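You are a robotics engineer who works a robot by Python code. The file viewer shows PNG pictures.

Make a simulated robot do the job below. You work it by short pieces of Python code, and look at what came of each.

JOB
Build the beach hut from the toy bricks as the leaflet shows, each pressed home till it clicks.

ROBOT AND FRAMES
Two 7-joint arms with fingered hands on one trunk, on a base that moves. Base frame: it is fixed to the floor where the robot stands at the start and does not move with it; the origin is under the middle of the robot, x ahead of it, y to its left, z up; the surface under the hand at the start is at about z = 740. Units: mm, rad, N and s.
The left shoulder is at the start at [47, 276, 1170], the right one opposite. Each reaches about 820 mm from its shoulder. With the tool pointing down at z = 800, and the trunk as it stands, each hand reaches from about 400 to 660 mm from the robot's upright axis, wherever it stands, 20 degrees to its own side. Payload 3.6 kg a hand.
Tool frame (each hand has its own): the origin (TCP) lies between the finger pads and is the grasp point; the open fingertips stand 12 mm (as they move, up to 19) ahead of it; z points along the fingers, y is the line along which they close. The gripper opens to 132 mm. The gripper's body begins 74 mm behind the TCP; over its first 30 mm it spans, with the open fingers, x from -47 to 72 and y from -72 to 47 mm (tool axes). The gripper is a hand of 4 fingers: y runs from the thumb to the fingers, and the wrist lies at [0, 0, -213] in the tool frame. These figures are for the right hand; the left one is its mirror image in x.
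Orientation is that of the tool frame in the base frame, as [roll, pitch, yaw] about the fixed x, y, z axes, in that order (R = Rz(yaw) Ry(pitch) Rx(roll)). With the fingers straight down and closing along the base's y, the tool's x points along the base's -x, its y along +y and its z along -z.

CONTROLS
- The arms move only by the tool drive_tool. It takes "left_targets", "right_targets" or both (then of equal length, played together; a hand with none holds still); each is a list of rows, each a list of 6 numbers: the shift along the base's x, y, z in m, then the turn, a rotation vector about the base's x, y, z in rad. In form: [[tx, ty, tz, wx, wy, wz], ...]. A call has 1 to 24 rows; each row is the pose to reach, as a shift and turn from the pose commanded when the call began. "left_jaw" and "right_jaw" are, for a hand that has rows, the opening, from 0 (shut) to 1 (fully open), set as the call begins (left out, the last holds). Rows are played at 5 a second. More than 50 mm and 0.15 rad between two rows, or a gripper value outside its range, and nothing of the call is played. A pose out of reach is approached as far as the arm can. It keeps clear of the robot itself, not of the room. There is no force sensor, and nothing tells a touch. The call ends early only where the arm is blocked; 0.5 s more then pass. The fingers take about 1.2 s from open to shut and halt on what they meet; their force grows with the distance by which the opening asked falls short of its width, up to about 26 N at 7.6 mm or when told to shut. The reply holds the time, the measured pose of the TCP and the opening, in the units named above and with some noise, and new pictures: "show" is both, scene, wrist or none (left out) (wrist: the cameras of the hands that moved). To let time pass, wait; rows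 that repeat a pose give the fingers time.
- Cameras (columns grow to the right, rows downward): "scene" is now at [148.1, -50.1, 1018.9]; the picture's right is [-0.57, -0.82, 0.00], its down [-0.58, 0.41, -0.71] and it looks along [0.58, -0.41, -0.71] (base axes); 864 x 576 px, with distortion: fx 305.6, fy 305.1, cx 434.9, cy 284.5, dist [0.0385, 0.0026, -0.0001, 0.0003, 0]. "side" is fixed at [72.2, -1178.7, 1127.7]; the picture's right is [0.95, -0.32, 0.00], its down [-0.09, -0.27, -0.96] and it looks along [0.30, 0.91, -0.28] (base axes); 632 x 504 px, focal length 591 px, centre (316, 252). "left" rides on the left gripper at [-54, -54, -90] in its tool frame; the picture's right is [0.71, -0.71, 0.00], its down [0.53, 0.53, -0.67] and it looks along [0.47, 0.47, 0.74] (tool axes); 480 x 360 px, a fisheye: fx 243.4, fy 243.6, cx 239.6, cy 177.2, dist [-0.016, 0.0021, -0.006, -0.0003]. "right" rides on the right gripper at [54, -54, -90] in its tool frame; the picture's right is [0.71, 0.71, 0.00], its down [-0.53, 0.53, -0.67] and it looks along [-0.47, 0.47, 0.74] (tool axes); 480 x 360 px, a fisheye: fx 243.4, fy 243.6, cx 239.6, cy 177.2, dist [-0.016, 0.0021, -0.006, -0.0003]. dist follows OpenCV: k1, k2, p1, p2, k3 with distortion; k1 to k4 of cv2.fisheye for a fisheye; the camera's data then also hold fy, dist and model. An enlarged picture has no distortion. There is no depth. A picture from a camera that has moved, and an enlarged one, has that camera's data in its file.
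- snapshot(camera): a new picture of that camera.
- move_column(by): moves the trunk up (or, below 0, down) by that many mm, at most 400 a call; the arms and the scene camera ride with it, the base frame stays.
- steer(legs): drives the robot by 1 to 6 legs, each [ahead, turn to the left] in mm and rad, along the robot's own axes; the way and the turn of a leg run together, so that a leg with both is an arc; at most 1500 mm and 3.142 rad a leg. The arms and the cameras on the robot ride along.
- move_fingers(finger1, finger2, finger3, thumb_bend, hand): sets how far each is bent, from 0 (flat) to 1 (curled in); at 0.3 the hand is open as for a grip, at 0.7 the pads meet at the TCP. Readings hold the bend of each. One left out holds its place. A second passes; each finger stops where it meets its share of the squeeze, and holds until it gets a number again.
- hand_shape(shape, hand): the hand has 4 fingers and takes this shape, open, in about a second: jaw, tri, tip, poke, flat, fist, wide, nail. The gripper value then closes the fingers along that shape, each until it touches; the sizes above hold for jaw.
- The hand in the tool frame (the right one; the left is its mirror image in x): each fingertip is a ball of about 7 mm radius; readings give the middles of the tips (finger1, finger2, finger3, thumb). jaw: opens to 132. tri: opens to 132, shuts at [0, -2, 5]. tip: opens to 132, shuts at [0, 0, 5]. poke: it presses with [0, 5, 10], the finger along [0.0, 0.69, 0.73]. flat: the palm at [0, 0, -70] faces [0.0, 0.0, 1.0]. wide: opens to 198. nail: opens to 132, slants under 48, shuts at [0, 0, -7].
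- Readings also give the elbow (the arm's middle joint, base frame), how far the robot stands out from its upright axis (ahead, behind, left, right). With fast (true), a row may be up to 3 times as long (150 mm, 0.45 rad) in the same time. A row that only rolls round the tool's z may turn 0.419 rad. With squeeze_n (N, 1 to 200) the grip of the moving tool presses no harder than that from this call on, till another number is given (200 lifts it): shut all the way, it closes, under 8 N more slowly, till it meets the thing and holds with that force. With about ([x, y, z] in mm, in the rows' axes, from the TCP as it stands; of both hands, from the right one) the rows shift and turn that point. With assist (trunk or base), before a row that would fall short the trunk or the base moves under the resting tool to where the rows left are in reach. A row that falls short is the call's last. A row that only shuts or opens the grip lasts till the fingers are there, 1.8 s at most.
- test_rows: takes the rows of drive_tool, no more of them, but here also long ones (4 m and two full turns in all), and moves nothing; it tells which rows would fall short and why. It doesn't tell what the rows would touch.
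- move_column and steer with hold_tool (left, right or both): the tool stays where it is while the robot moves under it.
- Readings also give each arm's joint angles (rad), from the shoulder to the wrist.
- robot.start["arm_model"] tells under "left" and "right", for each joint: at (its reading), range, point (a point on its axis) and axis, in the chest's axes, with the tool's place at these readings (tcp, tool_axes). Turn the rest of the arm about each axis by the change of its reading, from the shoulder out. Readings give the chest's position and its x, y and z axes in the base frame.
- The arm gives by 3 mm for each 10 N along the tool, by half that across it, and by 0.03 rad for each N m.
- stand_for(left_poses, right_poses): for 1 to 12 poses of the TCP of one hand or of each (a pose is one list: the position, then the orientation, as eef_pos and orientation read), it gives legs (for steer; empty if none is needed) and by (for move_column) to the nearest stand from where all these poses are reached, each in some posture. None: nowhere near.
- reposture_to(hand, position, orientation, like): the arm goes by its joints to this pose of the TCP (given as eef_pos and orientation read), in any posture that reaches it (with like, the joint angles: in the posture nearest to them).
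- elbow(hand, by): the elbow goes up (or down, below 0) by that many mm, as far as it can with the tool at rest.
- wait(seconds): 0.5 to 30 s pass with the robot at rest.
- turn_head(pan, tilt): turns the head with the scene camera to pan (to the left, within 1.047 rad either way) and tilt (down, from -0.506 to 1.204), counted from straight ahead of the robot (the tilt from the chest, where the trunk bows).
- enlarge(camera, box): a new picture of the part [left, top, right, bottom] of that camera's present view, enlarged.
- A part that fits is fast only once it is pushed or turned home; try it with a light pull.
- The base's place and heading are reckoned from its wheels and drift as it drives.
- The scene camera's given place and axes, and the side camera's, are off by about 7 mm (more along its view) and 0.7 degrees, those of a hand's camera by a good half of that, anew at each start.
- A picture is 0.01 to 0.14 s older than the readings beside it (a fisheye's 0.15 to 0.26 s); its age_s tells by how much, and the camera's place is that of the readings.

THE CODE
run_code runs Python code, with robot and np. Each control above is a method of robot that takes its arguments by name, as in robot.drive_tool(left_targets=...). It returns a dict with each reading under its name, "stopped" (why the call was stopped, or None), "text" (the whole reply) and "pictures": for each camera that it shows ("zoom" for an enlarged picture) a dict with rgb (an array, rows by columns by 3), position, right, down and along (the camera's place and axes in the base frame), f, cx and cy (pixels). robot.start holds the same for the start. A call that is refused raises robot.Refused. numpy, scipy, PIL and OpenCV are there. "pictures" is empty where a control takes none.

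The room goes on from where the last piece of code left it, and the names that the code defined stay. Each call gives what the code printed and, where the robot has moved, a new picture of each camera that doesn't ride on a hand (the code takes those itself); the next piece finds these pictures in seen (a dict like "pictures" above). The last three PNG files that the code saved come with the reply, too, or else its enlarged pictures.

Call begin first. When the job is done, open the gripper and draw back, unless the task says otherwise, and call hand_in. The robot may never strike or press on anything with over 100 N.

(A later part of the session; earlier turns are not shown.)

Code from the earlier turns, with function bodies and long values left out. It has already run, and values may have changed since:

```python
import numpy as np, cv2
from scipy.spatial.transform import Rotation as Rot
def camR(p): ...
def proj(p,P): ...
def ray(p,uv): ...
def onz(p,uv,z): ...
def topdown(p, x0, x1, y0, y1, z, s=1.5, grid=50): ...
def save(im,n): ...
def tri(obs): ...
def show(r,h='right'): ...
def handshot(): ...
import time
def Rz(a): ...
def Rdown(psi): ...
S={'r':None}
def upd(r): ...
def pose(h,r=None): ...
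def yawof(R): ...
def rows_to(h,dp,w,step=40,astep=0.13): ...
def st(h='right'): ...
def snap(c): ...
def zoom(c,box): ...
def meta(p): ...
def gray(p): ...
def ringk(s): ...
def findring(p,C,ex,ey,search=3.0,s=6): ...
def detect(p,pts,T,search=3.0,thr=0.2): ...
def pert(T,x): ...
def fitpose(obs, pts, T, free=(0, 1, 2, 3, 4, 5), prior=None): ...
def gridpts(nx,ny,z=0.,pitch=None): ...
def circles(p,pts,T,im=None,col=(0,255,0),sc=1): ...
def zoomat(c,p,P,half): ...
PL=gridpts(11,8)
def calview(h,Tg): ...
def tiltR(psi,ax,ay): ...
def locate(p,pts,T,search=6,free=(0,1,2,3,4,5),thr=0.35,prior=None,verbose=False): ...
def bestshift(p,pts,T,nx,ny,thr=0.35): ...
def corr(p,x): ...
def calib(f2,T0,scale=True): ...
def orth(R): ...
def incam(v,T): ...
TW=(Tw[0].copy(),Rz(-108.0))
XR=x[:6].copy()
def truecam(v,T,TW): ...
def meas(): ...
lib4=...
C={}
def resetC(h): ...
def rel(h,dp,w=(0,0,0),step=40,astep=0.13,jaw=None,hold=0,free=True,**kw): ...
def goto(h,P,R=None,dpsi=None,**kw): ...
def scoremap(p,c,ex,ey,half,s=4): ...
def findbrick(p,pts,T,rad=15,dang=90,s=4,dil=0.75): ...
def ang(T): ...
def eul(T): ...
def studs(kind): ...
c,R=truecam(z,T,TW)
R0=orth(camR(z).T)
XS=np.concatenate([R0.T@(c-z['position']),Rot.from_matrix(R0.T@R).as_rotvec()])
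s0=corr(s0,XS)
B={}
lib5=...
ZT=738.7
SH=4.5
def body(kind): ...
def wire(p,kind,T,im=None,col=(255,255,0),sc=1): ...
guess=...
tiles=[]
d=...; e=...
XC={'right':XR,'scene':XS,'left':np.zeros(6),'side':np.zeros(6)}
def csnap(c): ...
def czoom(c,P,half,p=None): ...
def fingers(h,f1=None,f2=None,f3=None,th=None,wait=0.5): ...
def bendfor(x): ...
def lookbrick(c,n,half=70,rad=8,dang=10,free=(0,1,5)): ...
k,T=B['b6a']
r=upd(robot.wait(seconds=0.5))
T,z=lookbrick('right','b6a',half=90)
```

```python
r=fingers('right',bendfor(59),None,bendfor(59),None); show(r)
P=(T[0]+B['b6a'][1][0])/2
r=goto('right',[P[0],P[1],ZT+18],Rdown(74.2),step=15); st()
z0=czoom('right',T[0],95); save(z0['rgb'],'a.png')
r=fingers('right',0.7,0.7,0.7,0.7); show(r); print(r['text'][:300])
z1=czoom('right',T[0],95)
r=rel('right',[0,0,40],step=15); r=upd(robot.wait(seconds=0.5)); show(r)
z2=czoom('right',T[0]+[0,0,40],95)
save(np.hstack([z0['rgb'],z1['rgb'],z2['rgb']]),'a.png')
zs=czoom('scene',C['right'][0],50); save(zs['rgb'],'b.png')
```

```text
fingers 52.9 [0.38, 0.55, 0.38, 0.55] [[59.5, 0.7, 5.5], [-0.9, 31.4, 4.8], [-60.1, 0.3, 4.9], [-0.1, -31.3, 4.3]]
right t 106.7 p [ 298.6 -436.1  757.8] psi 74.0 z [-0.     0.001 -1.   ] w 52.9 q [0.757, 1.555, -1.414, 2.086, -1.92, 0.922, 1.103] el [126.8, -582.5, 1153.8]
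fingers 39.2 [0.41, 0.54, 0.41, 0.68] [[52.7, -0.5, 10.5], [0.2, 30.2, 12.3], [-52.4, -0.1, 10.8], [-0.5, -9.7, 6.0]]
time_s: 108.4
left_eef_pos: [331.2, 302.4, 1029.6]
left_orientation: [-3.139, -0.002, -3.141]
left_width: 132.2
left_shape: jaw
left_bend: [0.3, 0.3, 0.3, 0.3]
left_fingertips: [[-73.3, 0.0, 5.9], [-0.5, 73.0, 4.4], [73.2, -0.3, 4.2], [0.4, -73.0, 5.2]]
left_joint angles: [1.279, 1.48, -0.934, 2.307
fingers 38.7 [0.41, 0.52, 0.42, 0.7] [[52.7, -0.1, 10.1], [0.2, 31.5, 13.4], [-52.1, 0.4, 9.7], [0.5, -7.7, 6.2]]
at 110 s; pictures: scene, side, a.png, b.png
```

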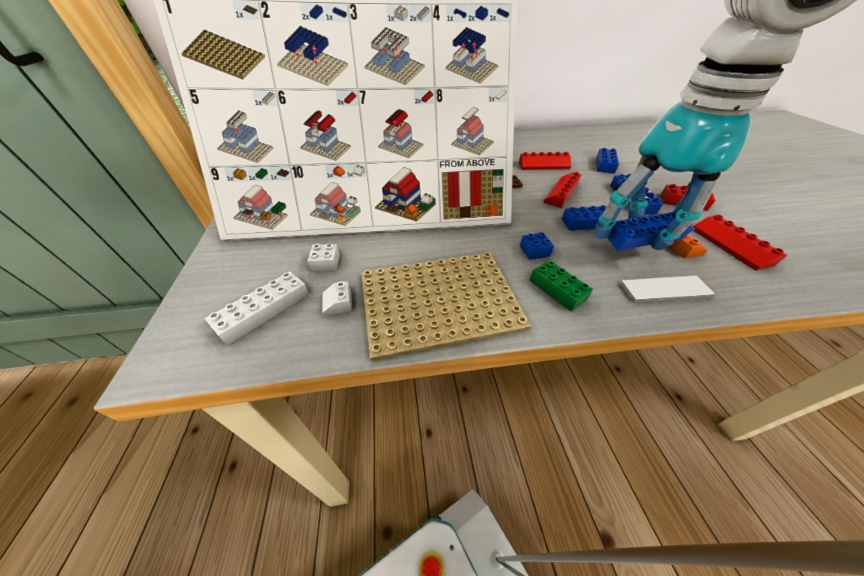

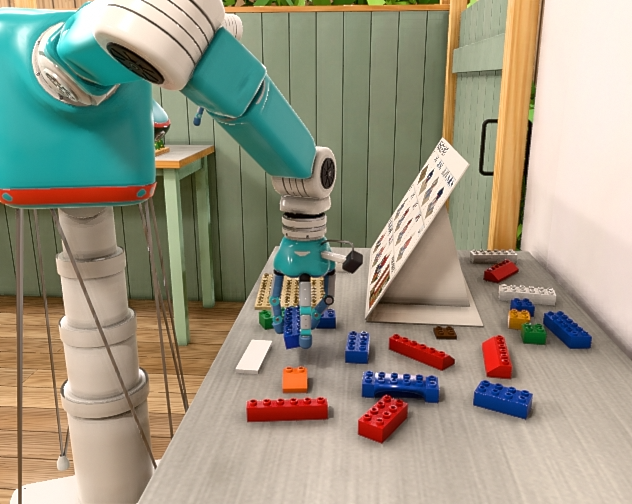

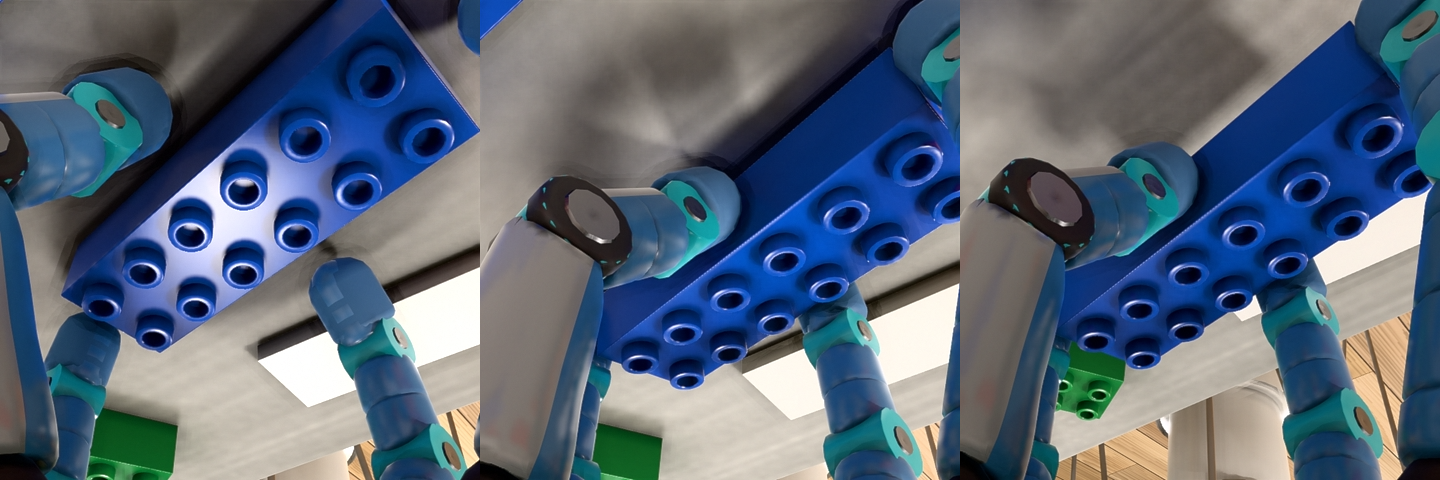

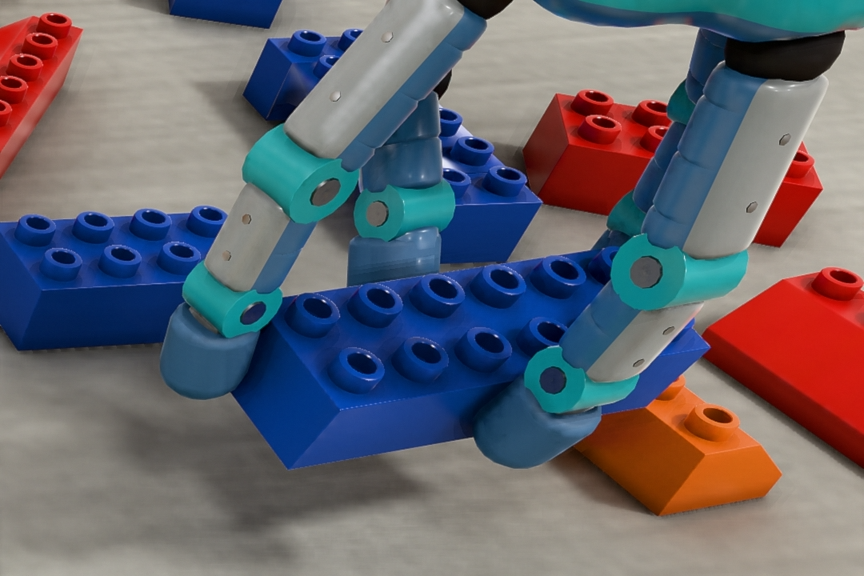

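```python
r=goto('right',[P[0],P[1],ZT+20],step=8)
r=fingers('right',None,0.55,None,0.60); show(r)
r=fingers('right',bendfor(59),bendfor(33),bendfor(59),bendfor(31)); show(r)
r=rel('right',[0,0,40],step=15); r=upd(robot.wait(seconds=0.5))
T,z=lookbrick('right','b6a',half=95,rad=16,dang=15)
save(wire(z,k,T,circles(z,studs(k),T,sc=2),sc=2),'a.png')
```

```text
fingers 42.9 [0.41, 0.49, 0.42, 0.61] [[53.4, -0.2, 10.6], [-0.4, 40.3, 9.5], [-52.1, 0.4, 9.7], [0.3, -23.1, 5.9]]
fingers 52.3 [0.38, 0.54, 0.38, 0.55] [[59.5, 0.4, 5.8], [0.1, 33.0, 5.0], [-59.9, -0.5, 5.3], [-0.2, -31.0, 4.9]]
b6a score 0.54 12 [ 289.84 -432.07  762.58] [ 0.   0.  73.7] err 0.20
at 116 s; pictures: scene, side, a.png
```

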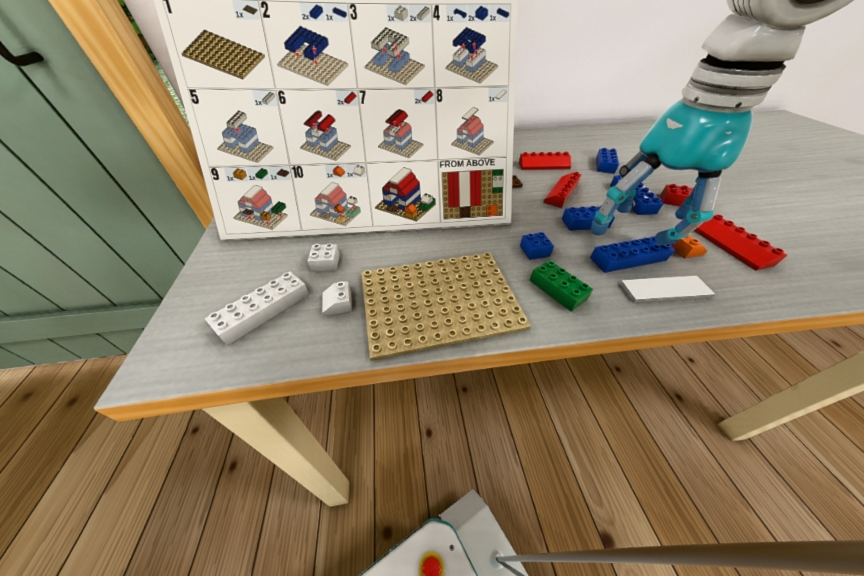

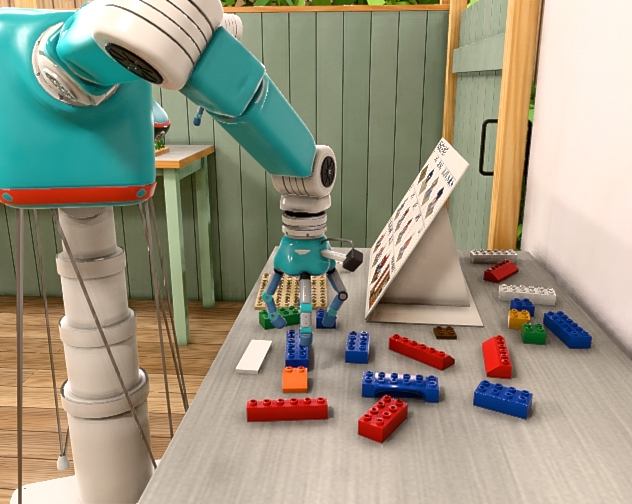

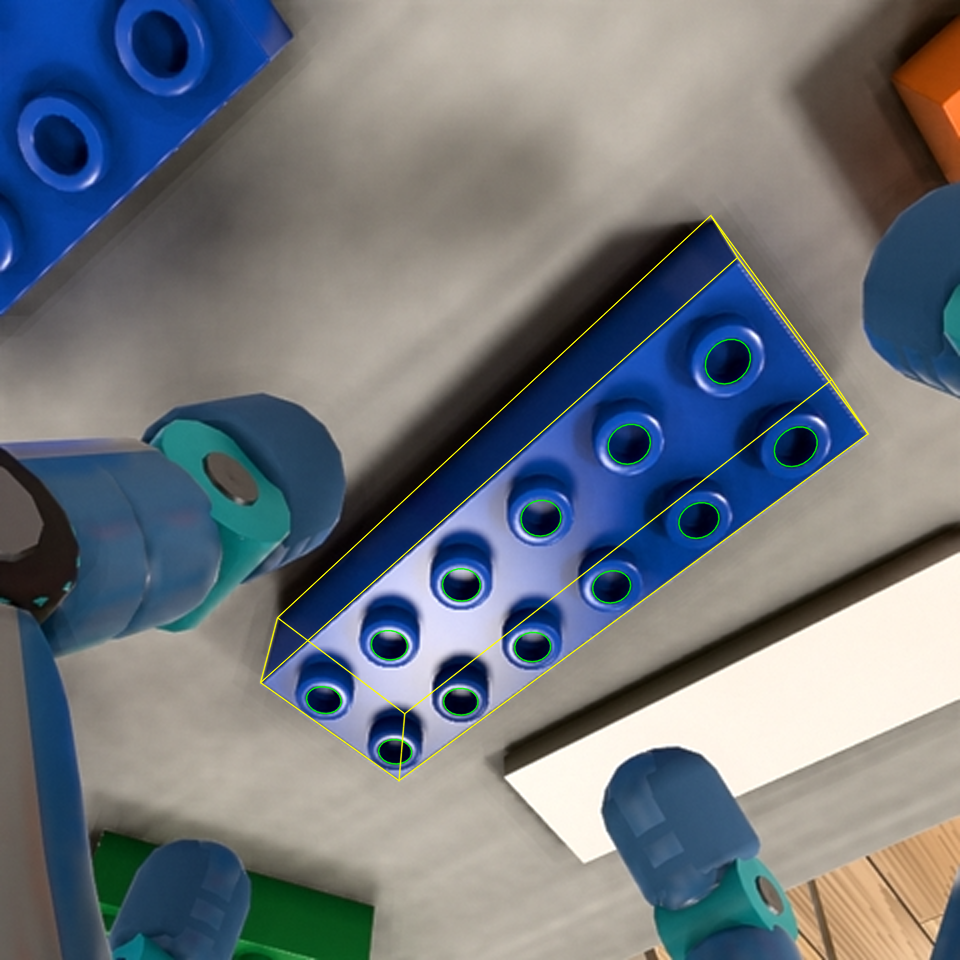

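```python
def mount(h):
    sg=1 if h=='right' else -1
    al=np.array([-0.4730*sg,0.4730,0.7433]); al/=np.linalg.norm(al); ri=np.array([1,sg,0])/2**.5; dn=np.cross(al,ri)
    R=np.array([ri,dn,al]).T; t=np.array([54.3*sg,-54,-90.1]); x=XC[h]
    return t+R@x[:3],R@Rot.from_rotvec(x[3:]).as_matrix()
def mul(A,Bb): return (A[0]+A[1]@Bb[0],A[1]@Bb[1])
def inv(A): return (-A[1].T@A[0],A[1].T)
def campose(p): return (np.array(p['position'],float),orth(camR(p).T))
def toolof(p,h): return mul(campose(p),inv(mount(h)))
def gdesc(G):
    # tilt of the brick against the tool, as a rotation vector in tool axes
    return G[0].round(2),'tilt',np.degrees(np.cross([0,0,-1],G[1][:,2]))[:2].round(2),'yaw %.2f'%np.degrees(np.arctan2(G[1][1,0],G[1][0,0]))
def inhand(h,k,G,half=90,rad=5,dang=5,p=None):
    p=p or csnap(h); Tt=toolof(p,h); T=mul(Tt,G); pts=studs(k)
    z=czoom(h,T[0],half,p); T=mul(toolof(z,h),G)
    T,scv=findbrick(z,pts,T,rad=rad,dang=dang,dil=1.2)
    for s_ in (3,1.5):
        d=detect(z,pts,T,search=s_,thr=0.25)
        T,e=fitpose([(z,d)],pts,T,prior=[50,50,50,.5,.5,.5])
    return mul(inv(toolof(z,h)),T),z,T,len(d),e
B['b6a']=(k,T)
r=goto('right',[T[0][0],T[0][1],ZT+20],Rdown(ang(T)),step=15); r=upd(robot.wait(seconds=0.5))
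G=mul(inv((C['right'][0],C['right'][1])),T)
G,z,Tb,n,e=inhand('right',k,G); print(gdesc(G),n,e.max().round(2))
for b in (0.59,0.605,0.62,0.635):
    r=fingers('right',None,b,None,b); show(r)
    G,z,Tb,n,e=inhand('right',k,G); print(b,gdesc(G),n,e.max().round(2))
save(wire(z,k,Tb,circles(z,studs(k),Tb,sc=2),sc=2),'a.png')
zs=czoom('side',C['right'][0],52); save(zs['rgb'],'b.png')
```

```text
(array([-1.34,  0.7 , -3.46]), 'tilt', array([0.06, 0.1 ]), 'yaw 179.84') 12 0.22
fingers 49.6 [0.38, 0.59, 0.38, 0.59] [[59.5, 0.4, 5.8], [0.5, 25.3, 4.4], [-59.9, -0.5, 5.3], [-0.2, -25.0, 4.5]]
0.59 (array([-1.27,  0.85, -3.17]), 'tilt', array([0.04, 0.09]), 'yaw 179.86') 12 0.26
fingers 48.8 [0.38, 0.6, 0.38, 0.6] [[59.5, 0.4, 5.8], [-0.6, 23.5, 5.2], [-59.9, -0.5, 5.3], [0.4, -22.7, 4.8]]
0.605 (array([-1.24,  0.78, -3.2 ]), 'tilt', array([0.07, 0.11]), 'yaw 179.84') 12 0.25
fingers 47.8 [0.38, 0.62, 0.38, 0.63] [[59.5, 0.4, 5.8], [-0.4, 20.8, 5.4], [-59.9, -0.5, 5.3], [0.2, -20.7, 6.3]]
0.62 (array([-1.25,  0.2 , -3.17]), 'tilt', array([-0.69,  0.04]), 'yaw 179.80') 12 0.28
fingers 47.4 [0.38, 0.61, 0.38, 0.64] [[59.5, 0.4, 5.8], [0.7, 21.1, 4.9], [-59.9, -0.5, 5.3], [-0.2, -19.0, 5.8]]
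0.635 (array([-1.22,  0.34, -3.26]), 'tilt', array([-1.34,  0.03]), 'yaw 179.84') 12 0.28
at 124 s; pictures: scene, side, a.png, b.png
```

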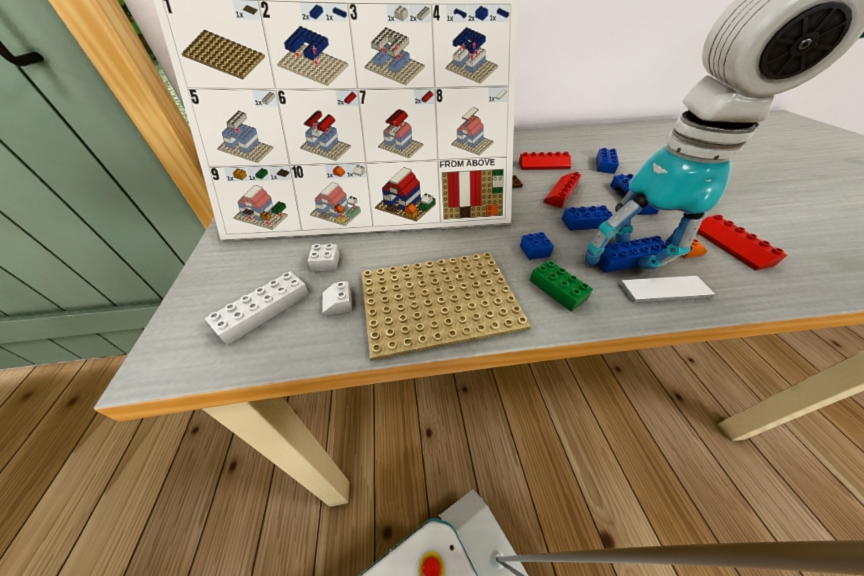

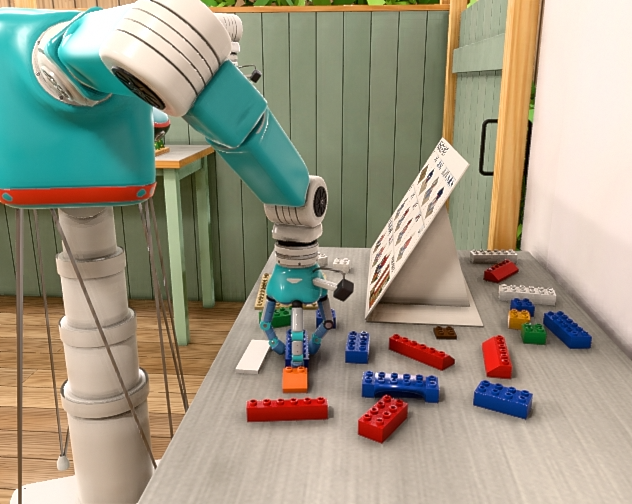

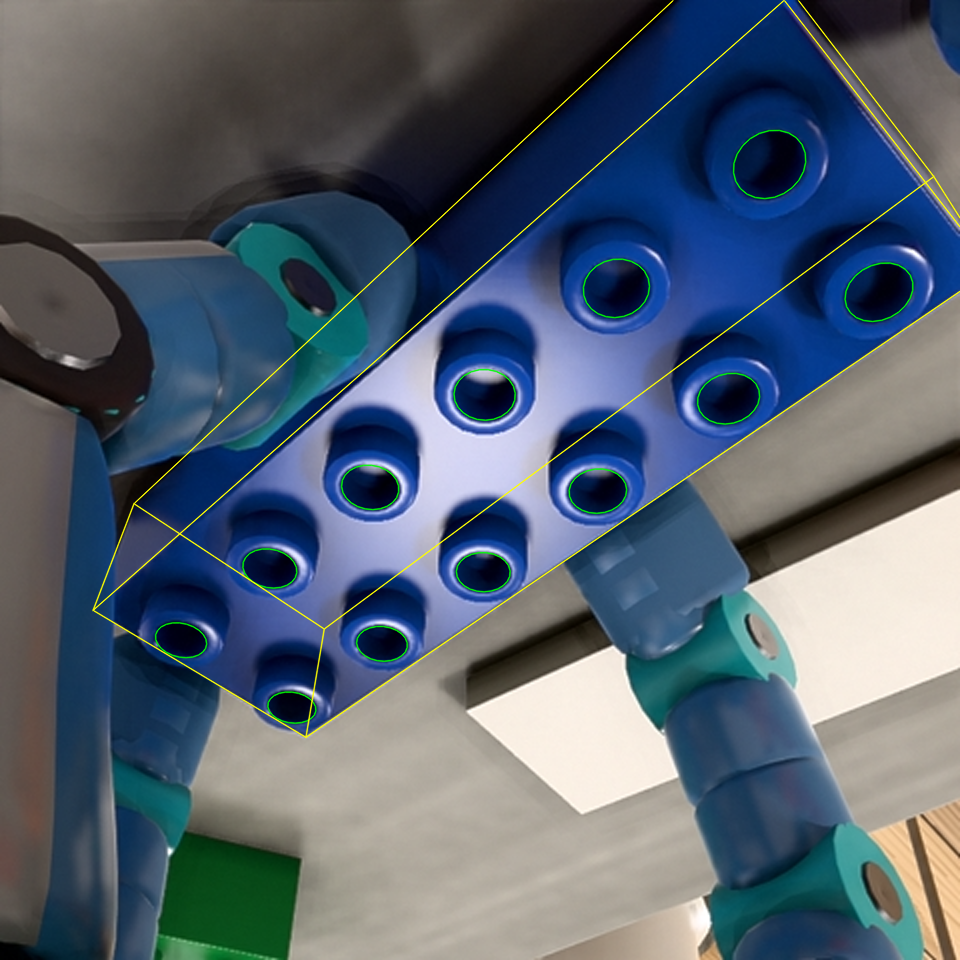

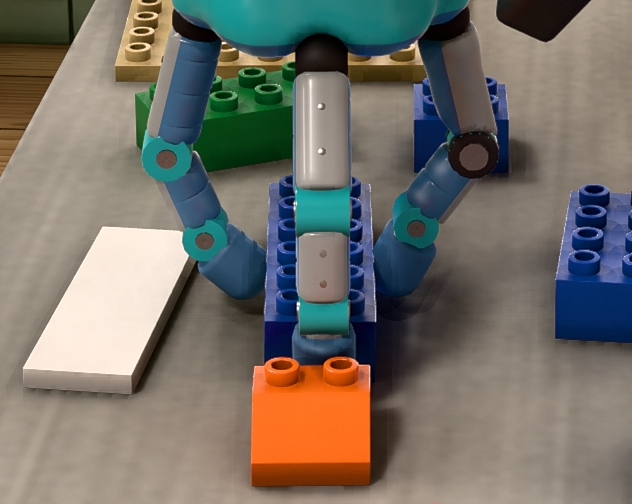

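```python
r=rel('right',[0,0,50],step=15); r=upd(robot.wait(seconds=0.5)); show(r)
G,z,Tb,n,e=inhand('right',k,G); print(gdesc(G),n,e.max().round(2))
def site(col,row,level,rot=0,H=19.2):
    # pose of a brick (middle at col,row; level = height of its stud tops over the plate's stud tops) in the plate frame
    return (np.array([(col-5)*16,(row-3.5)*16,level]),Rz(rot))
def plate_scene():
    global TW
    z=czoom('scene',TW[0],70)
    T,d,e=locate(z,PL,TW,search=5,free=(0,1,5)); print('plate(scene)',len(d),T[0].round(2),round(ang(T),2),np.median(e).round(2)); return T,z
T,z=plate_scene()
St=site(3.5,6.5,19.2,180)
def toolfor(St,G,dz=0,TWx=None):
    Tb=mul(TWx or TW,St); return mul((Tb[0]+[0,0,dz],Tb[1]),inv(G))
Tt=toolfor(St,G,40); print(Tt[0],yawof(Tt[1]))
r=goto('right',[*C['right'][0][:2],830])
r=goto('right',Tt[0]+[0,0,25],Tt[1],step=30)
r=goto('right',Tt[0],Tt[1],step=20); r=upd(robot.wait(seconds=0.5)); st()
G,z,Tb,n,e=inhand('right',k,G); print(gdesc(G),n,e.max().round(2))
p=csnap('right'); save(cv2.resize(p['rgb'],(960,720)),'a.png')
```

```text
fingers 47.3 [0.38, 0.61, 0.38, 0.64] [[59.5, 0.4, 5.8], [0.7, 21.1, 4.9], [-59.9, -0.5, 5.3], [-0.2, -19.0, 5.8]]
(array([-1.22,  0.91, -3.11]), 'tilt', array([-2.19,  0.17]), 'yaw 179.78') 12 0.29
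plate(scene) 88 [ 358.71 -170.22  749.48] -108.0 0.02
[ 412.35303419 -163.79646553  805.59692906] 71.78028385155004
right t 129.6 p [ 410.4 -162.8  806.2] psi 71.6 z [ 0.039 -0.005 -0.999] w 47.3 q [1.141, 0.791, -1.342, 1.883, -1.922, 1.396, 1.656] el [308.3, -430.0, 1075.9]
(array([-1.34,  0.95, -2.89]), 'tilt', array([-2.45,  0.22]), 'yaw 179.83') 12 0.28
at 130 s; pictures: scene, side, a.png
```

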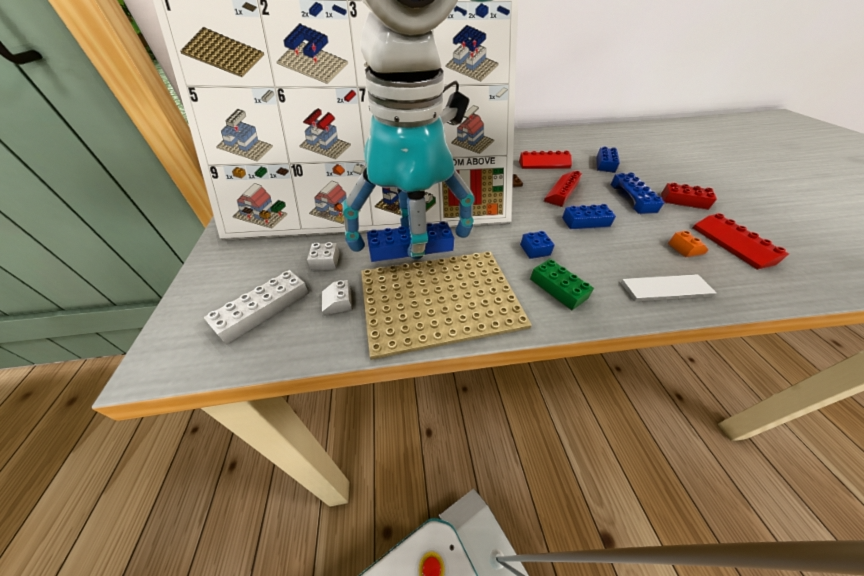

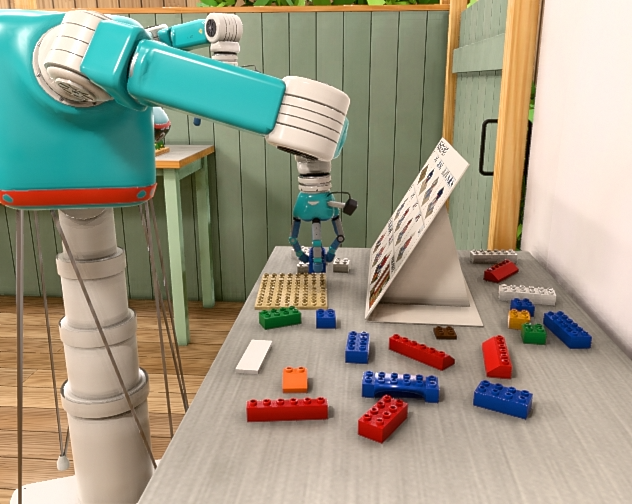

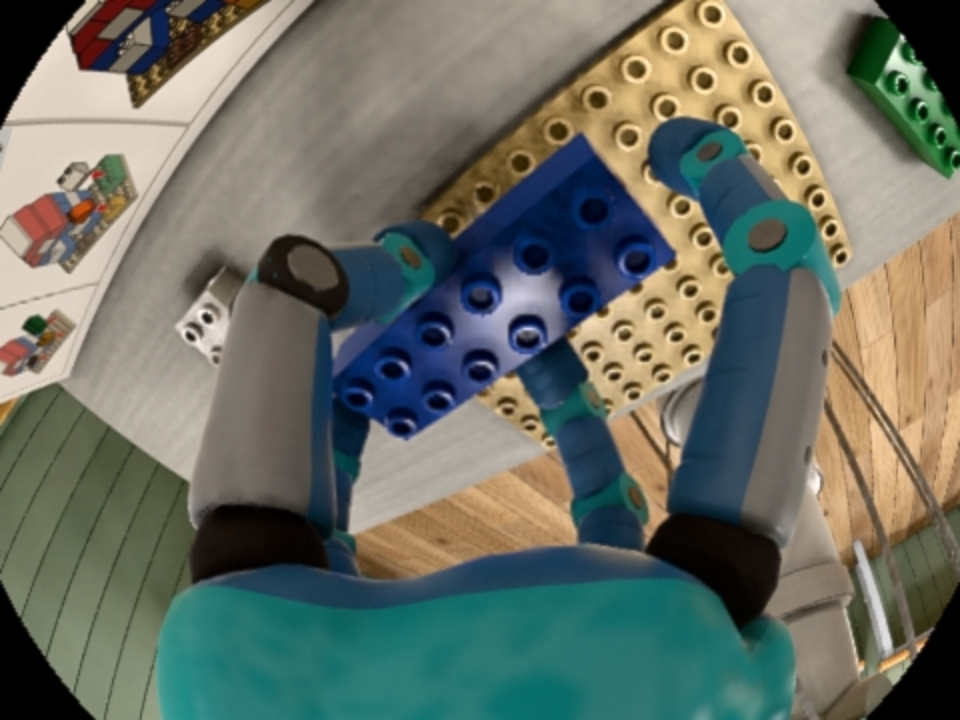

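```python
lib6 = r'''
BUILT=[]   # (kind, pose in plate frame)
def cells(kind,T):
    q=T[0]+gridpts(int(kind[1]),2)@T[1].T
    return [(int(round(x/16+5)),int(round(y/16+3.5))) for x,y,_ in q]
def exposed():
    top={(i,j):np.array([(i-5)*16,(j-3.5)*16,0.]) for i in range(11) for j in range(8)}
    for kind,T in BUILT:
        for c in cells(kind,T): top.pop(c,None)
        if kind[0]!='t':
            for q in T[0]+studs(kind)@T[1].T: top[(int(round(q[0]/16+5)),int(round(q[1]/16+3.5)))]=q
    return np.array(list(top.values()))
def hidden(cam,pts,solids,m=3.0):
    # cam, pts, solids all in one frame
    hid=np.zeros(len(pts),bool)
    for kind,T in solids:
        V,_=body(kind); lo=V.min(0)-[m,m,0]; hi=V.max(0)+[m,m,SH-0.5]
        o=T[1].T@(cam-T[0]); q=(pts-T[0])@T[1]; d=o-q
        with np.errstate(divide='ignore',invalid='ignore'):
            t1=(lo-q)/d; t2=(hi-q)/d
        tn=np.minimum(t1,t2).max(1); tf=np.maximum(t1,t2).min(1)
        hid|=(tn<tf)&(tf>0.002)&(tn<1)
    return hid
def reframe(p,T):
    # the picture with its camera given in frame T
    q=dict(p); t,R=mul(inv(T),campose(p)); q['position']=t; q['right'],q['down'],q['along']=R.T; return q
def fitstruct(zs,T,extra=(),search=4.0,thr=0.35):
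    pts=exposed(); cam=inv(T); cam=cam[0]+cam[1]@zs[0]['position']
    pts=pts[~hidden(cam,pts,BUILT+list(extra),2.0)]
    obs=[(z,detect(z,pts,T,search,thr)) for z in zs]
    offs=np.array([x[3] for z,d in obs for x in d])
    if len(offs)<4: return None,0,9
    cnt=[(np.linalg.norm(offs-o,axis=1)<1.2).sum() for o in offs]; o=offs[int(np.argmax(cnt))]
    obs=[(z,[x for x in d if np.linalg.norm(x[3]-o)<2.0]) for z,d in obs]
    T=(T[0]+T[1][:,:2]@o,T[1]); pr=[20,20,20,.02,.02,.1]
    T,e=fitpose(obs,pts,T,prior=pr)
    obs=[(z,detect(z,pts,T,1.2,thr)) for z in zs]
    T,e=fitpose(obs,pts,T,prior=pr)
    return T,int((e<0.2).sum()),float(np.median(e))
def fitbrick(zs,k,T,rad=4,dang=4,thr=0.3,prior=(30,30,30,.3,.3,.3)):
    pts=studs(k)
    T,scv=findbrick(zs[0],pts,T,rad=rad,dang=dang,dil=1.2)
    for s_ in (2.5,1.2):
        obs=[(z,detect(z,pts,T,s_,thr)) for z in zs]
        if sum(len(d) for z,d in obs)<2: return T,[0],np.array([9.])
        T,e=fitpose(obs,pts,T,prior=prior)
    return T,[len(d) for z,d in obs],e
def err(Tb,St):
    # in the plate frame: shift of the brick's underside middle, and turn in degrees
    u=np.array([0,0,-23.7]); d=(Tb[0]+Tb[1]@u)-(St[0]+St[1]@u)
    return d,np.degrees(Rot.from_matrix(Tb[1]@St[1].T).as_rotvec())
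def measure(h,k,G,St,scene=True,pic=None,rad=4,Tguess=None):
    global TW
    p=csnap(h); Tt=toolof(p,h); Tb=mul(Tt,G) if Tguess is None else mul(TW,Tguess)
    zb=czoom(h,Tb[0],92 if k[1]!='2' else 60,p)
    Tb,n,e=fitbrick([zb],k,Tb,rad=rad)
    held=[(k,mul(inv(TW),Tb))]
    pts=exposed(); W=TW[0]+pts@TW[1].T; uv=proj(p,W)
    vis=~hidden(inv(TW)[0]+TW[1].T@p['position'],pts,BUILT+held)&(uv[:,0]>90)&(uv[:,0]<390)&(uv[:,1]>8)&(uv[:,1]<260)
    zs=[zb]; left=uv[vis]
    for it in range(2):
        if len(left)<3: break
        best=max((((np.abs(left-[u,v]).max(1)<62).sum(),u,v) for u in range(130,360,20) for v in range(70,220,20)))
        zs.append(corr(zoom(h,[best[1]-70,best[2]-70,best[1]+70,best[2]+70]),XC[h]))
        left=left[np.abs(left-best[1:]).max(1)>=62]
    Tp,ns,es=fitstruct(zs,TW,held)
    views=[]; info='hand %d/%.2f'%(ns,es)
    if Tp is not None and ns>=6: views.append(reframe(zb,Tp)); Trel=mul(inv(Tp),Tb)
    else: Trel=mul(inv(TW),Tb); Tp=None
    if scene:
        z=czoom('scene',(TW[0]+mul(TW,Trel)[0])/2,75)
        Ts,ns,es=fitstruct([z],TW,[(k,Trel)]); info+=' scene %d/%.2f'%(ns,es)
        if Ts is not None and ns>=8:
            views.append(reframe(z,Ts)); TW=(Ts[0]*[1,1,0]+[0,0,TW[0][2]],Rz(ang(Ts)))
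    Trel,n,e=fitbrick(views,k,Trel,rad=2.5,dang=1)
    if Tp is not None: G=mul(inv(toolof(zb,h)),mul(Tp,Trel))
    d,w=err(Trel,St)
    print('  off',d.round(2),'deg',w.round(2),'|',info,'brick',n,'%.2f'%np.median(e))
    if pic:
        ims=[wire(v,k,St,circles(v,studs(k),Trel,sc=576/v['rgb'].shape[0]),sc=576/v['rgb'].shape[0]) for v in views]
        save(np.hstack(ims),pic)
    return Trel,G
def nudge(h,Trel,St,dz,gain=1.0,**kw):
    # move so that the held brick comes to St raised by dz
    Tb=mul(TW,Trel); Tg=mul(TW,(St[0]+[0,0,dz],St[1]))
    w=Rot.from_matrix(Tg[1]@Tb[1].T).as_rotvec(); dR=Rot.from_rotvec(w).as_matrix()
    arm=C[h][0]-Tb[0]
    dp=Tg[0]-Tb[0]+dR@arm-arm
    dp[:2]*=gain
    r=rel(h,dp,w,step=kw.pop('step',8),**kw); return upd(robot.wait(seconds=0.5))
'''
open('lib6.py','w').write(lib6); exec(lib6)
t0=time.time()
Trel,G=measure('right',k,G,St); print(time.time()-t0)
nudge('right',Trel,St,14); Trel,G=measure('right',k,G,St)
nudge('right',Trel,St,7,gain=0.6); Trel,G=measure('right',k,G,St,pic='a.png')
```

```text
off [-0.61 -1.32 40.19] deg [ 0.36  0.25 -0.23] | hand 45/0.04 scene 82/0.02 brick [12, 10] 0.04
11.657469749450684
  off [-0.03  1.1  13.83] deg [ 0.04 -0.07  0.12] | hand 39/0.04 scene 77/0.02 brick [12, 10] 0.04
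  off [0.86 0.3  6.66] deg [ 0.13 -0.07  0.11] | hand 46/0.05 scene 72/0.02 brick [12, 10] 0.04
at 132 s; pictures: scene, side, a.png
```

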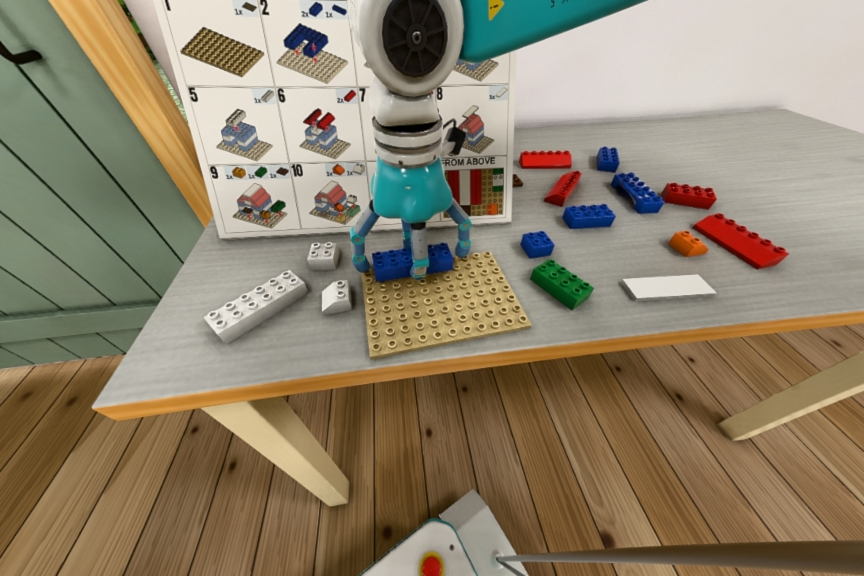

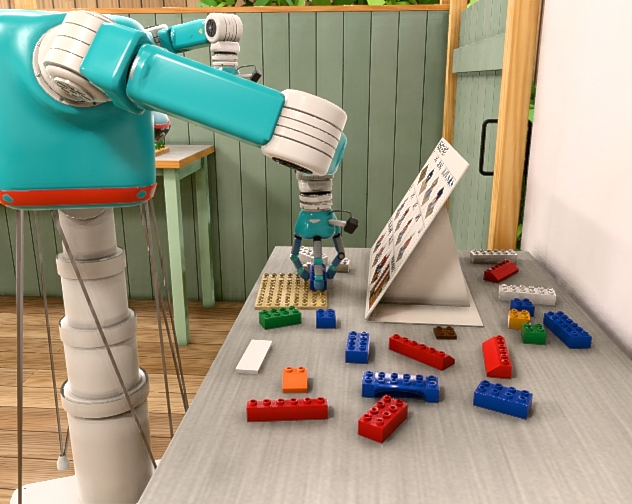

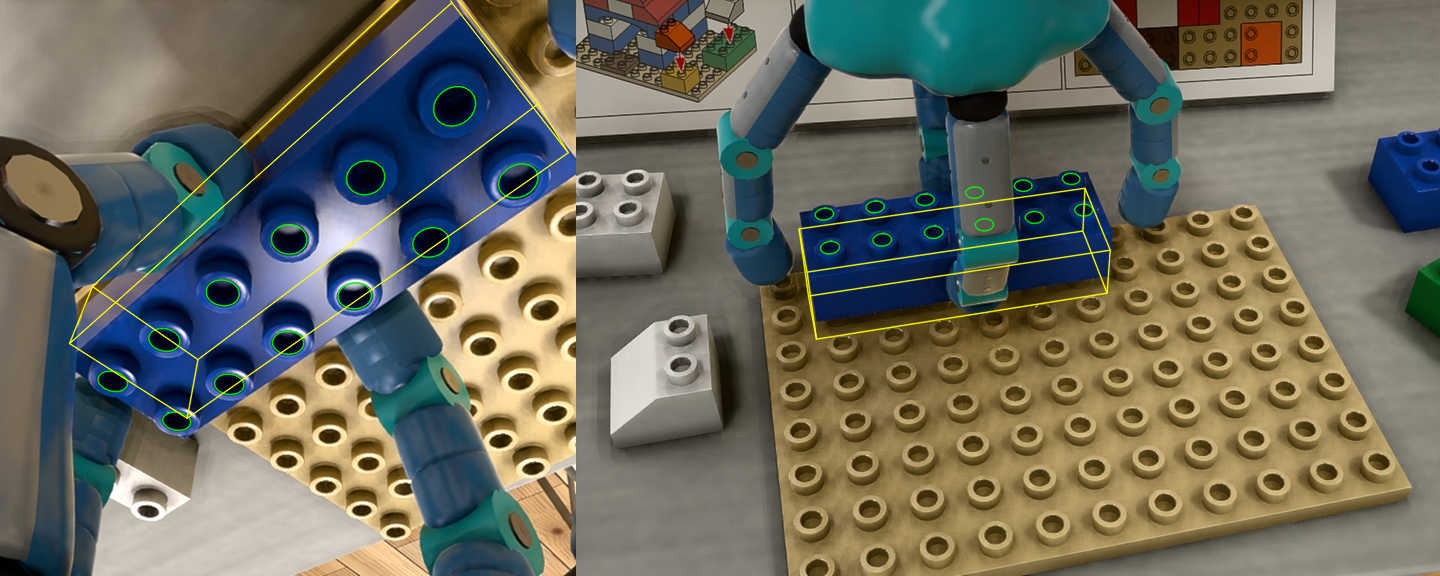

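```python
nudge('right',Trel,St,2.5,gain=0.6,free=False); Trel,G=measure('right',k,G,St); print(gdesc(G),TW[0]); show(S['r'])
r=rel('right',[0,0,-3],step=3,free=False); r=upd(robot.wait(seconds=0.5))
Trel,G=measure('right',k,G,St,pic='a.png'); print(gdesc(G),TW[0]); show(S['r']); print(C['right'][0],pose('right')[0])
```

```text
off [-0.1  -0.33  3.56] deg [0.89 0.12 0.03] | hand 45/0.04 scene 72/0.02 brick [12, 5] 0.14
(array([-1.35,  0.17, -2.92]), 'tilt', array([-0.7 ,  0.08]), 'yaw 179.85') [ 362.12338321 -170.42399156  749.47625493]
fingers 48.2 [0.38, 0.62, 0.38, 0.6] [[59.5, 0.4, 5.8], [-0.2, 19.3, 6.6], [-59.9, -0.5, 5.3], [-0.4, -21.0, 3.8]]
  off [-0.    0.14  3.88] deg [4.33 0.1  0.04] | hand 41/0.03 scene 70/0.02 brick [11, 10] 0.07
(array([-1.38,  4.24, -5.61]), 'tilt', array([2.62, 0.11]), 'yaw 179.62') [ 357.85127944 -169.73148114  749.47625493]
fingers 46.7 [0.38, 0.59, 0.38, 0.65] [[59.5, 0.4, 5.8], [0.3, 24.1, 6.3], [-59.9, -0.5, 5.3], [0.4, -15.5, 5.9]]
[ 412.73621078 -164.04492862  765.45779305] [ 412.8 -163.7  766.9]
at 135 s; pictures: scene, side, a.png
```

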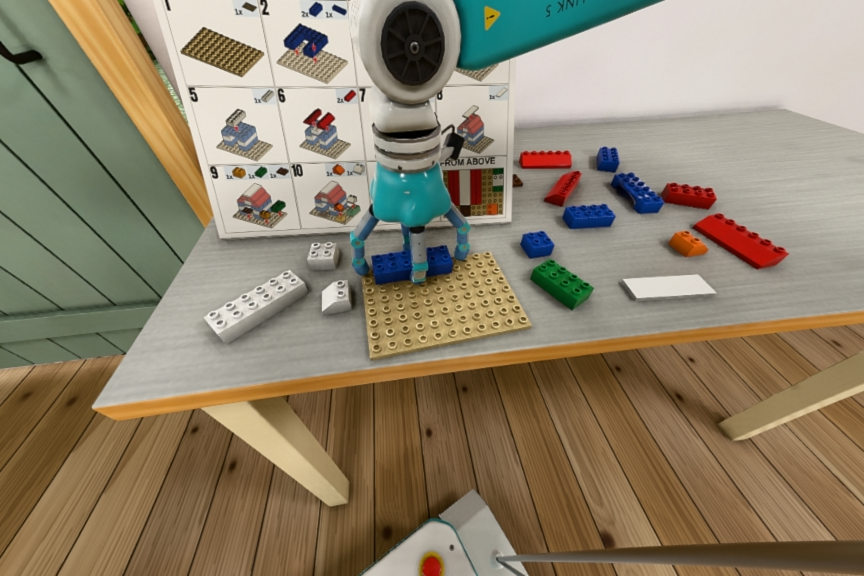

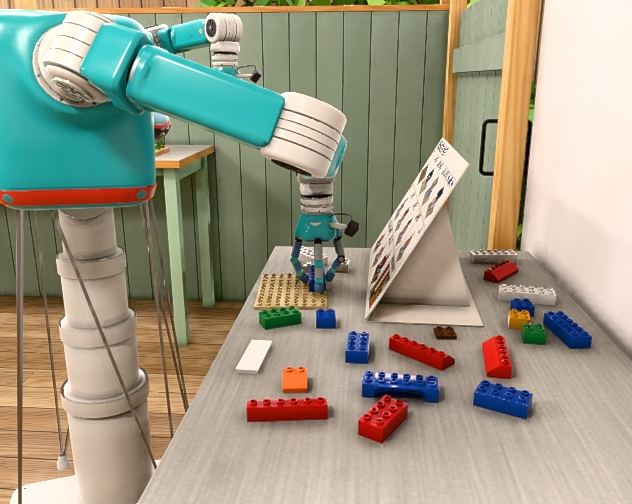

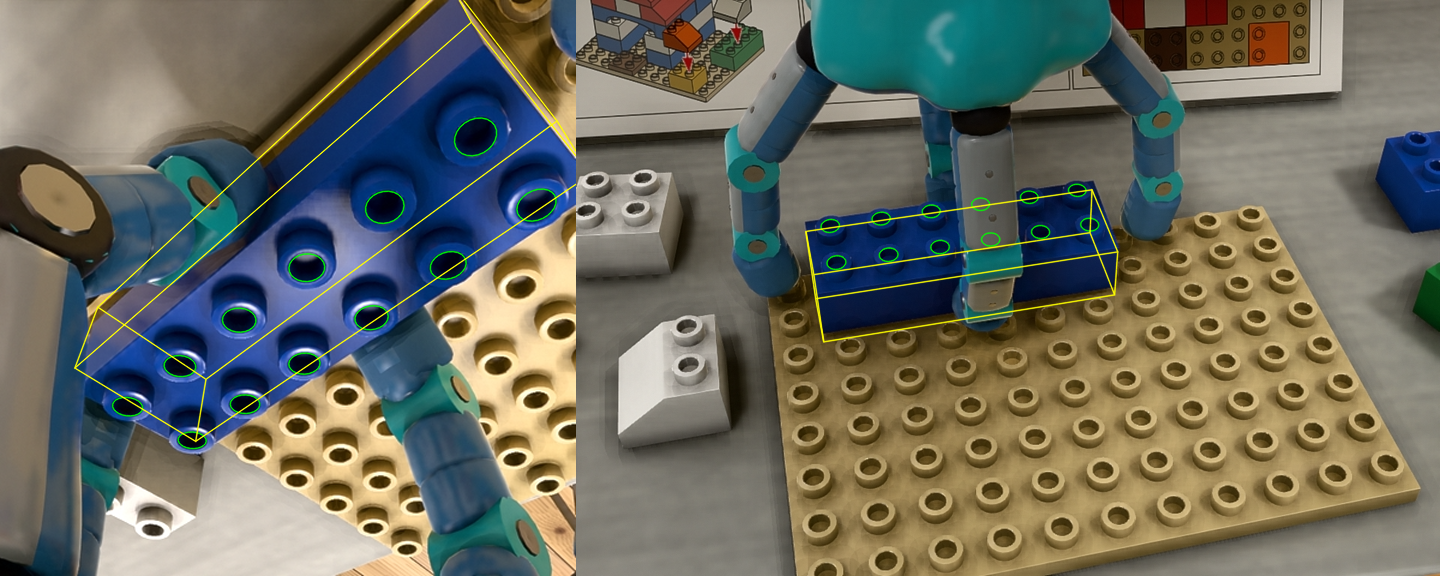

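```python
r=rel('right',[0,0,2.5],step=3,free=False)
r=fingers('right',None,0.60,None,0.61,wait=0)
r=fingers('right',None,0.55,None,0.56); show(r)
r=rel('right',[0,0,35],step=10)
r=upd(robot.wait(seconds=0.5))
Trel,G2=measure('right',k,G,St,Tguess=(St[0]+[0,0,3],St[1]),pic='a.png'); print(TW[0])
r=upd(robot.hand_shape(shape='jaw',hand='right'))
r=rel('right',[0,0,0],jaw=0); r=upd(robot.wait(seconds=0.5)); show(r)
zs=czoom('scene',C['right'][0],60); save(zs['rgb'],'b.png')
```

```text
fingers 51.5 [0.38, 0.55, 0.38, 0.57] [[59.5, 0.4, 5.8], [-0.5, 32.2, 4.8], [-59.9, -0.5, 5.3], [-0.2, -30.0, 6.4]]
  off [-0.05  0.2   4.22] deg [6.13 0.1  0.01] | hand 70/0.04 scene 75/0.02 brick [12, 10] 0.04
[ 360.70485264 -169.90954115  749.47625493]
jaw 0.1 [0.7, 0.71, 0.71, 0.7] [[4.6, 0.3, 5.7], [0.1, 5.2, 5.5], [-5.4, -0.2, 4.5], [0.4, -4.7, 5.2]]
at 146 s; pictures: scene, side, a.png, b.png
```

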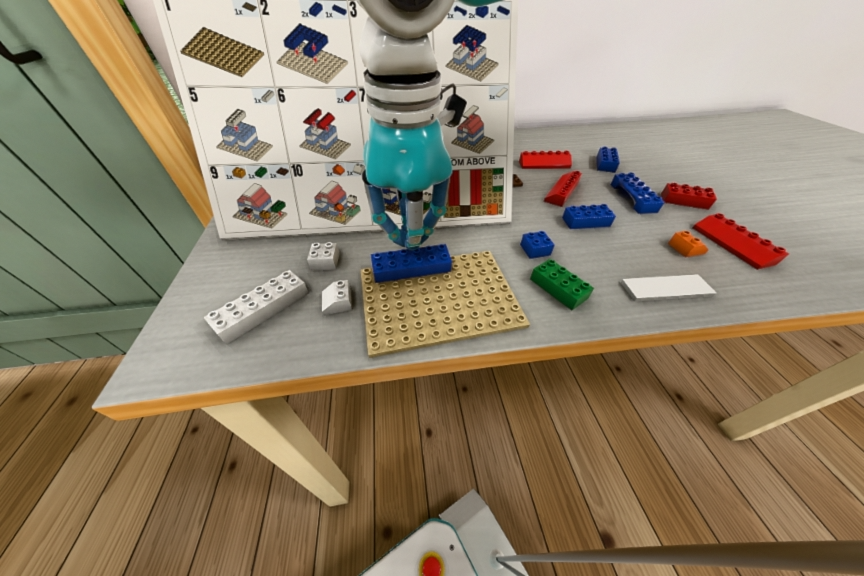

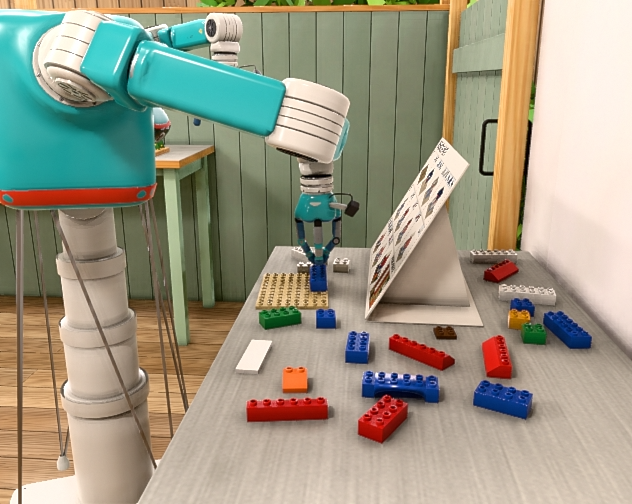

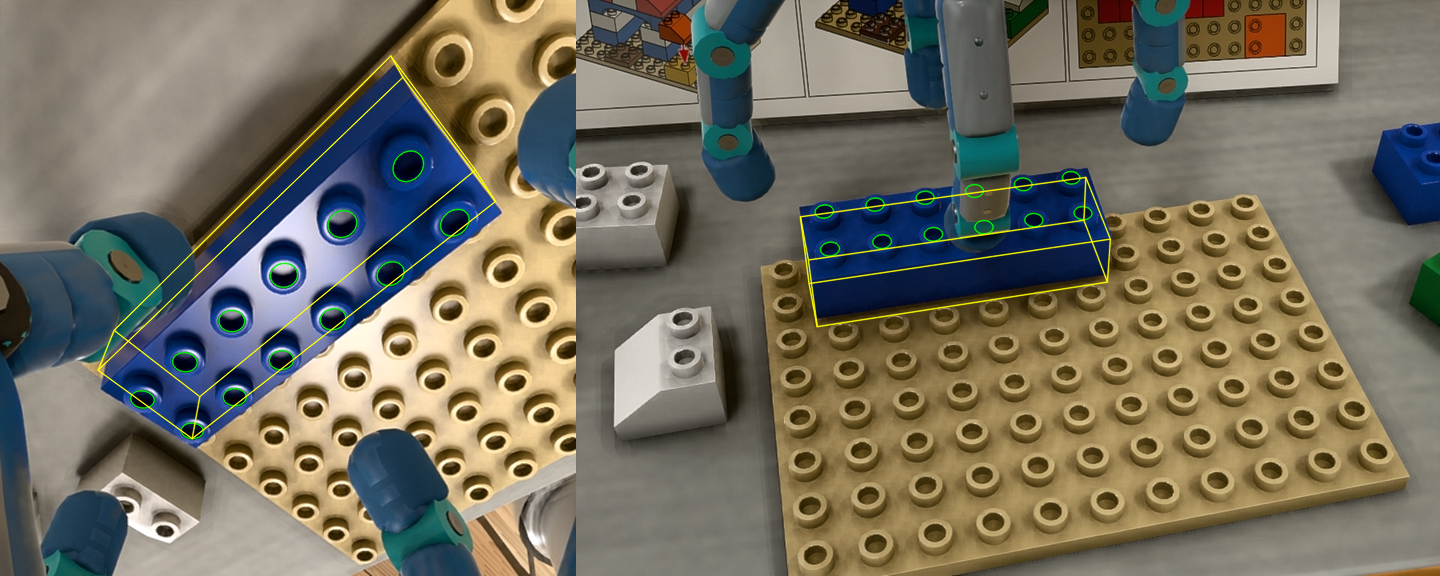

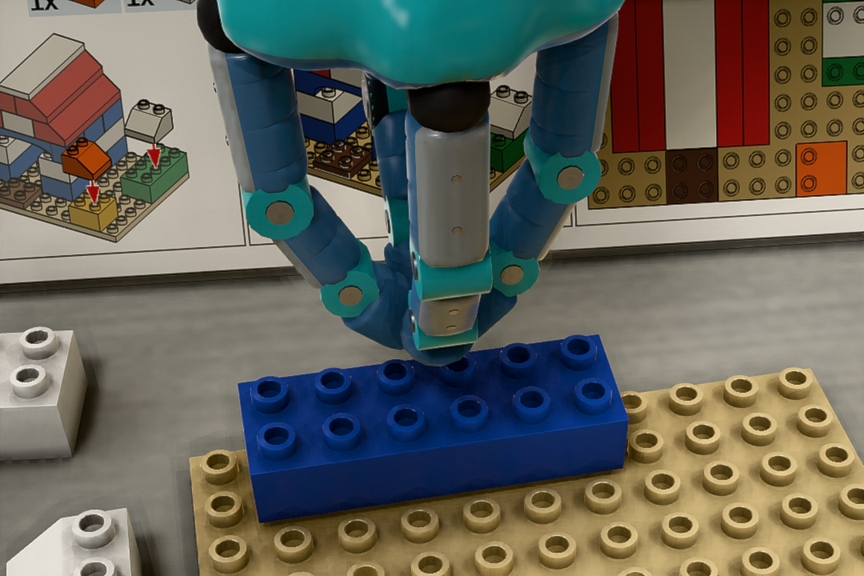

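```python
def sceneonly(k,Tg,St,pic=None,rad=3):
    global TW
    z=czoom('scene',(TW[0]+mul(TW,Tg)[0])/2,75)
    Ts,ns,es=fitstruct([z],TW,[(k,Tg)])
    TW=(Ts[0]*[1,1,0]+[0,0,TW[0][2]],Rz(ang(Ts))); v=reframe(z,Ts)
    Trel,n,e=fitbrick([v],k,Tg,rad=rad,dang=2)
    d,w=err(Trel,St); print('  off',d.round(2),'deg',w.round(2),'| scene',ns,'%.2f'%es,'brick',n,'%.2f'%np.median(e),'plate',TW[0][:2].round(1),round(ang(TW),2))
    if pic: save(wire(v,k,St,circles(v,studs(k),Trel)),pic)
    return Trel
Pc=mul(TW,St)[0]
r=goto('right',Pc+[0,0,22],Rdown(72),step=10)
for zt in (16,13,10,7,4):
    r=goto('right',Pc+[0,0,zt],step=3,free=False); r=upd(robot.wait(seconds=0.5))
    print(zt,(pose('right')[0]-C['right'][0]).round(1),r['right_fingertips'])
    Trel=sceneonly(k,Trel,St,pic='a.png')
    if err(Trel,St)[0][2]<0.4: break
```

```text
16 [ 0.8 -0.2  1.2] [[4.6, 0.3, 5.7], [-0.2, 5.7, 4.7], [-5.4, -0.2, 4.5], [0.4, -4.7, 5.2]]
  off [-0.11 -0.6   3.93] deg [0.5  0.2  0.12] | scene 74 0.01 brick [8] 0.06 plate [ 360.7 -169.9] -108.31
13 [ 1.2 -0.2  3.9] [[4.6, 0.3, 5.7], [-0.2, 5.7, 4.7], [-5.4, -0.2, 4.5], [0.4, -4.7, 5.2]]
  off [-0.16 -0.84  3.99] deg [-0.19  0.13  0.12] | scene 74 0.02 brick [8] 0.06 plate [ 360.7 -169.9] -108.31
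10 [2.  0.3 6.6] [[4.6, 0.3, 5.7], [-0.2, 5.7, 4.7], [-5.4, -0.2, 4.5], [-0.3, -3.6, 5.5]]
  off [-0.14 -0.73  3.75] deg [-1.23 -0.03  0.13] | scene 74 0.02 brick [8] 0.06 plate [ 360.7 -169.8] -108.31
7 [2.1 0.4 9.5] [[4.6, 0.3, 5.7], [-0.2, 5.7, 4.7], [-5.4, -0.2, 4.5], [-0.3, -3.6, 5.5]]
  off [-0.15 -0.86  3.89] deg [-1.22 -0.13  0.15] | scene 74 0.02 brick [8] 0.07 plate [ 360.7 -169.8] -108.31
4 [ 2.5  0.7 12.1] [[4.6, 0.3, 5.7], [-0.2, 5.7, 4.7], [-5.4, -0.2, 4.5], [-0.3, -3.6, 5.5]]
  off [-0.2  -0.67  3.59] deg [-2.1  -0.53  0.33] | scene 74 0.02 brick [7] 0.07 plate [ 360.8 -169.8] -108.3
at 152 s; pictures: scene, side, a.png
```

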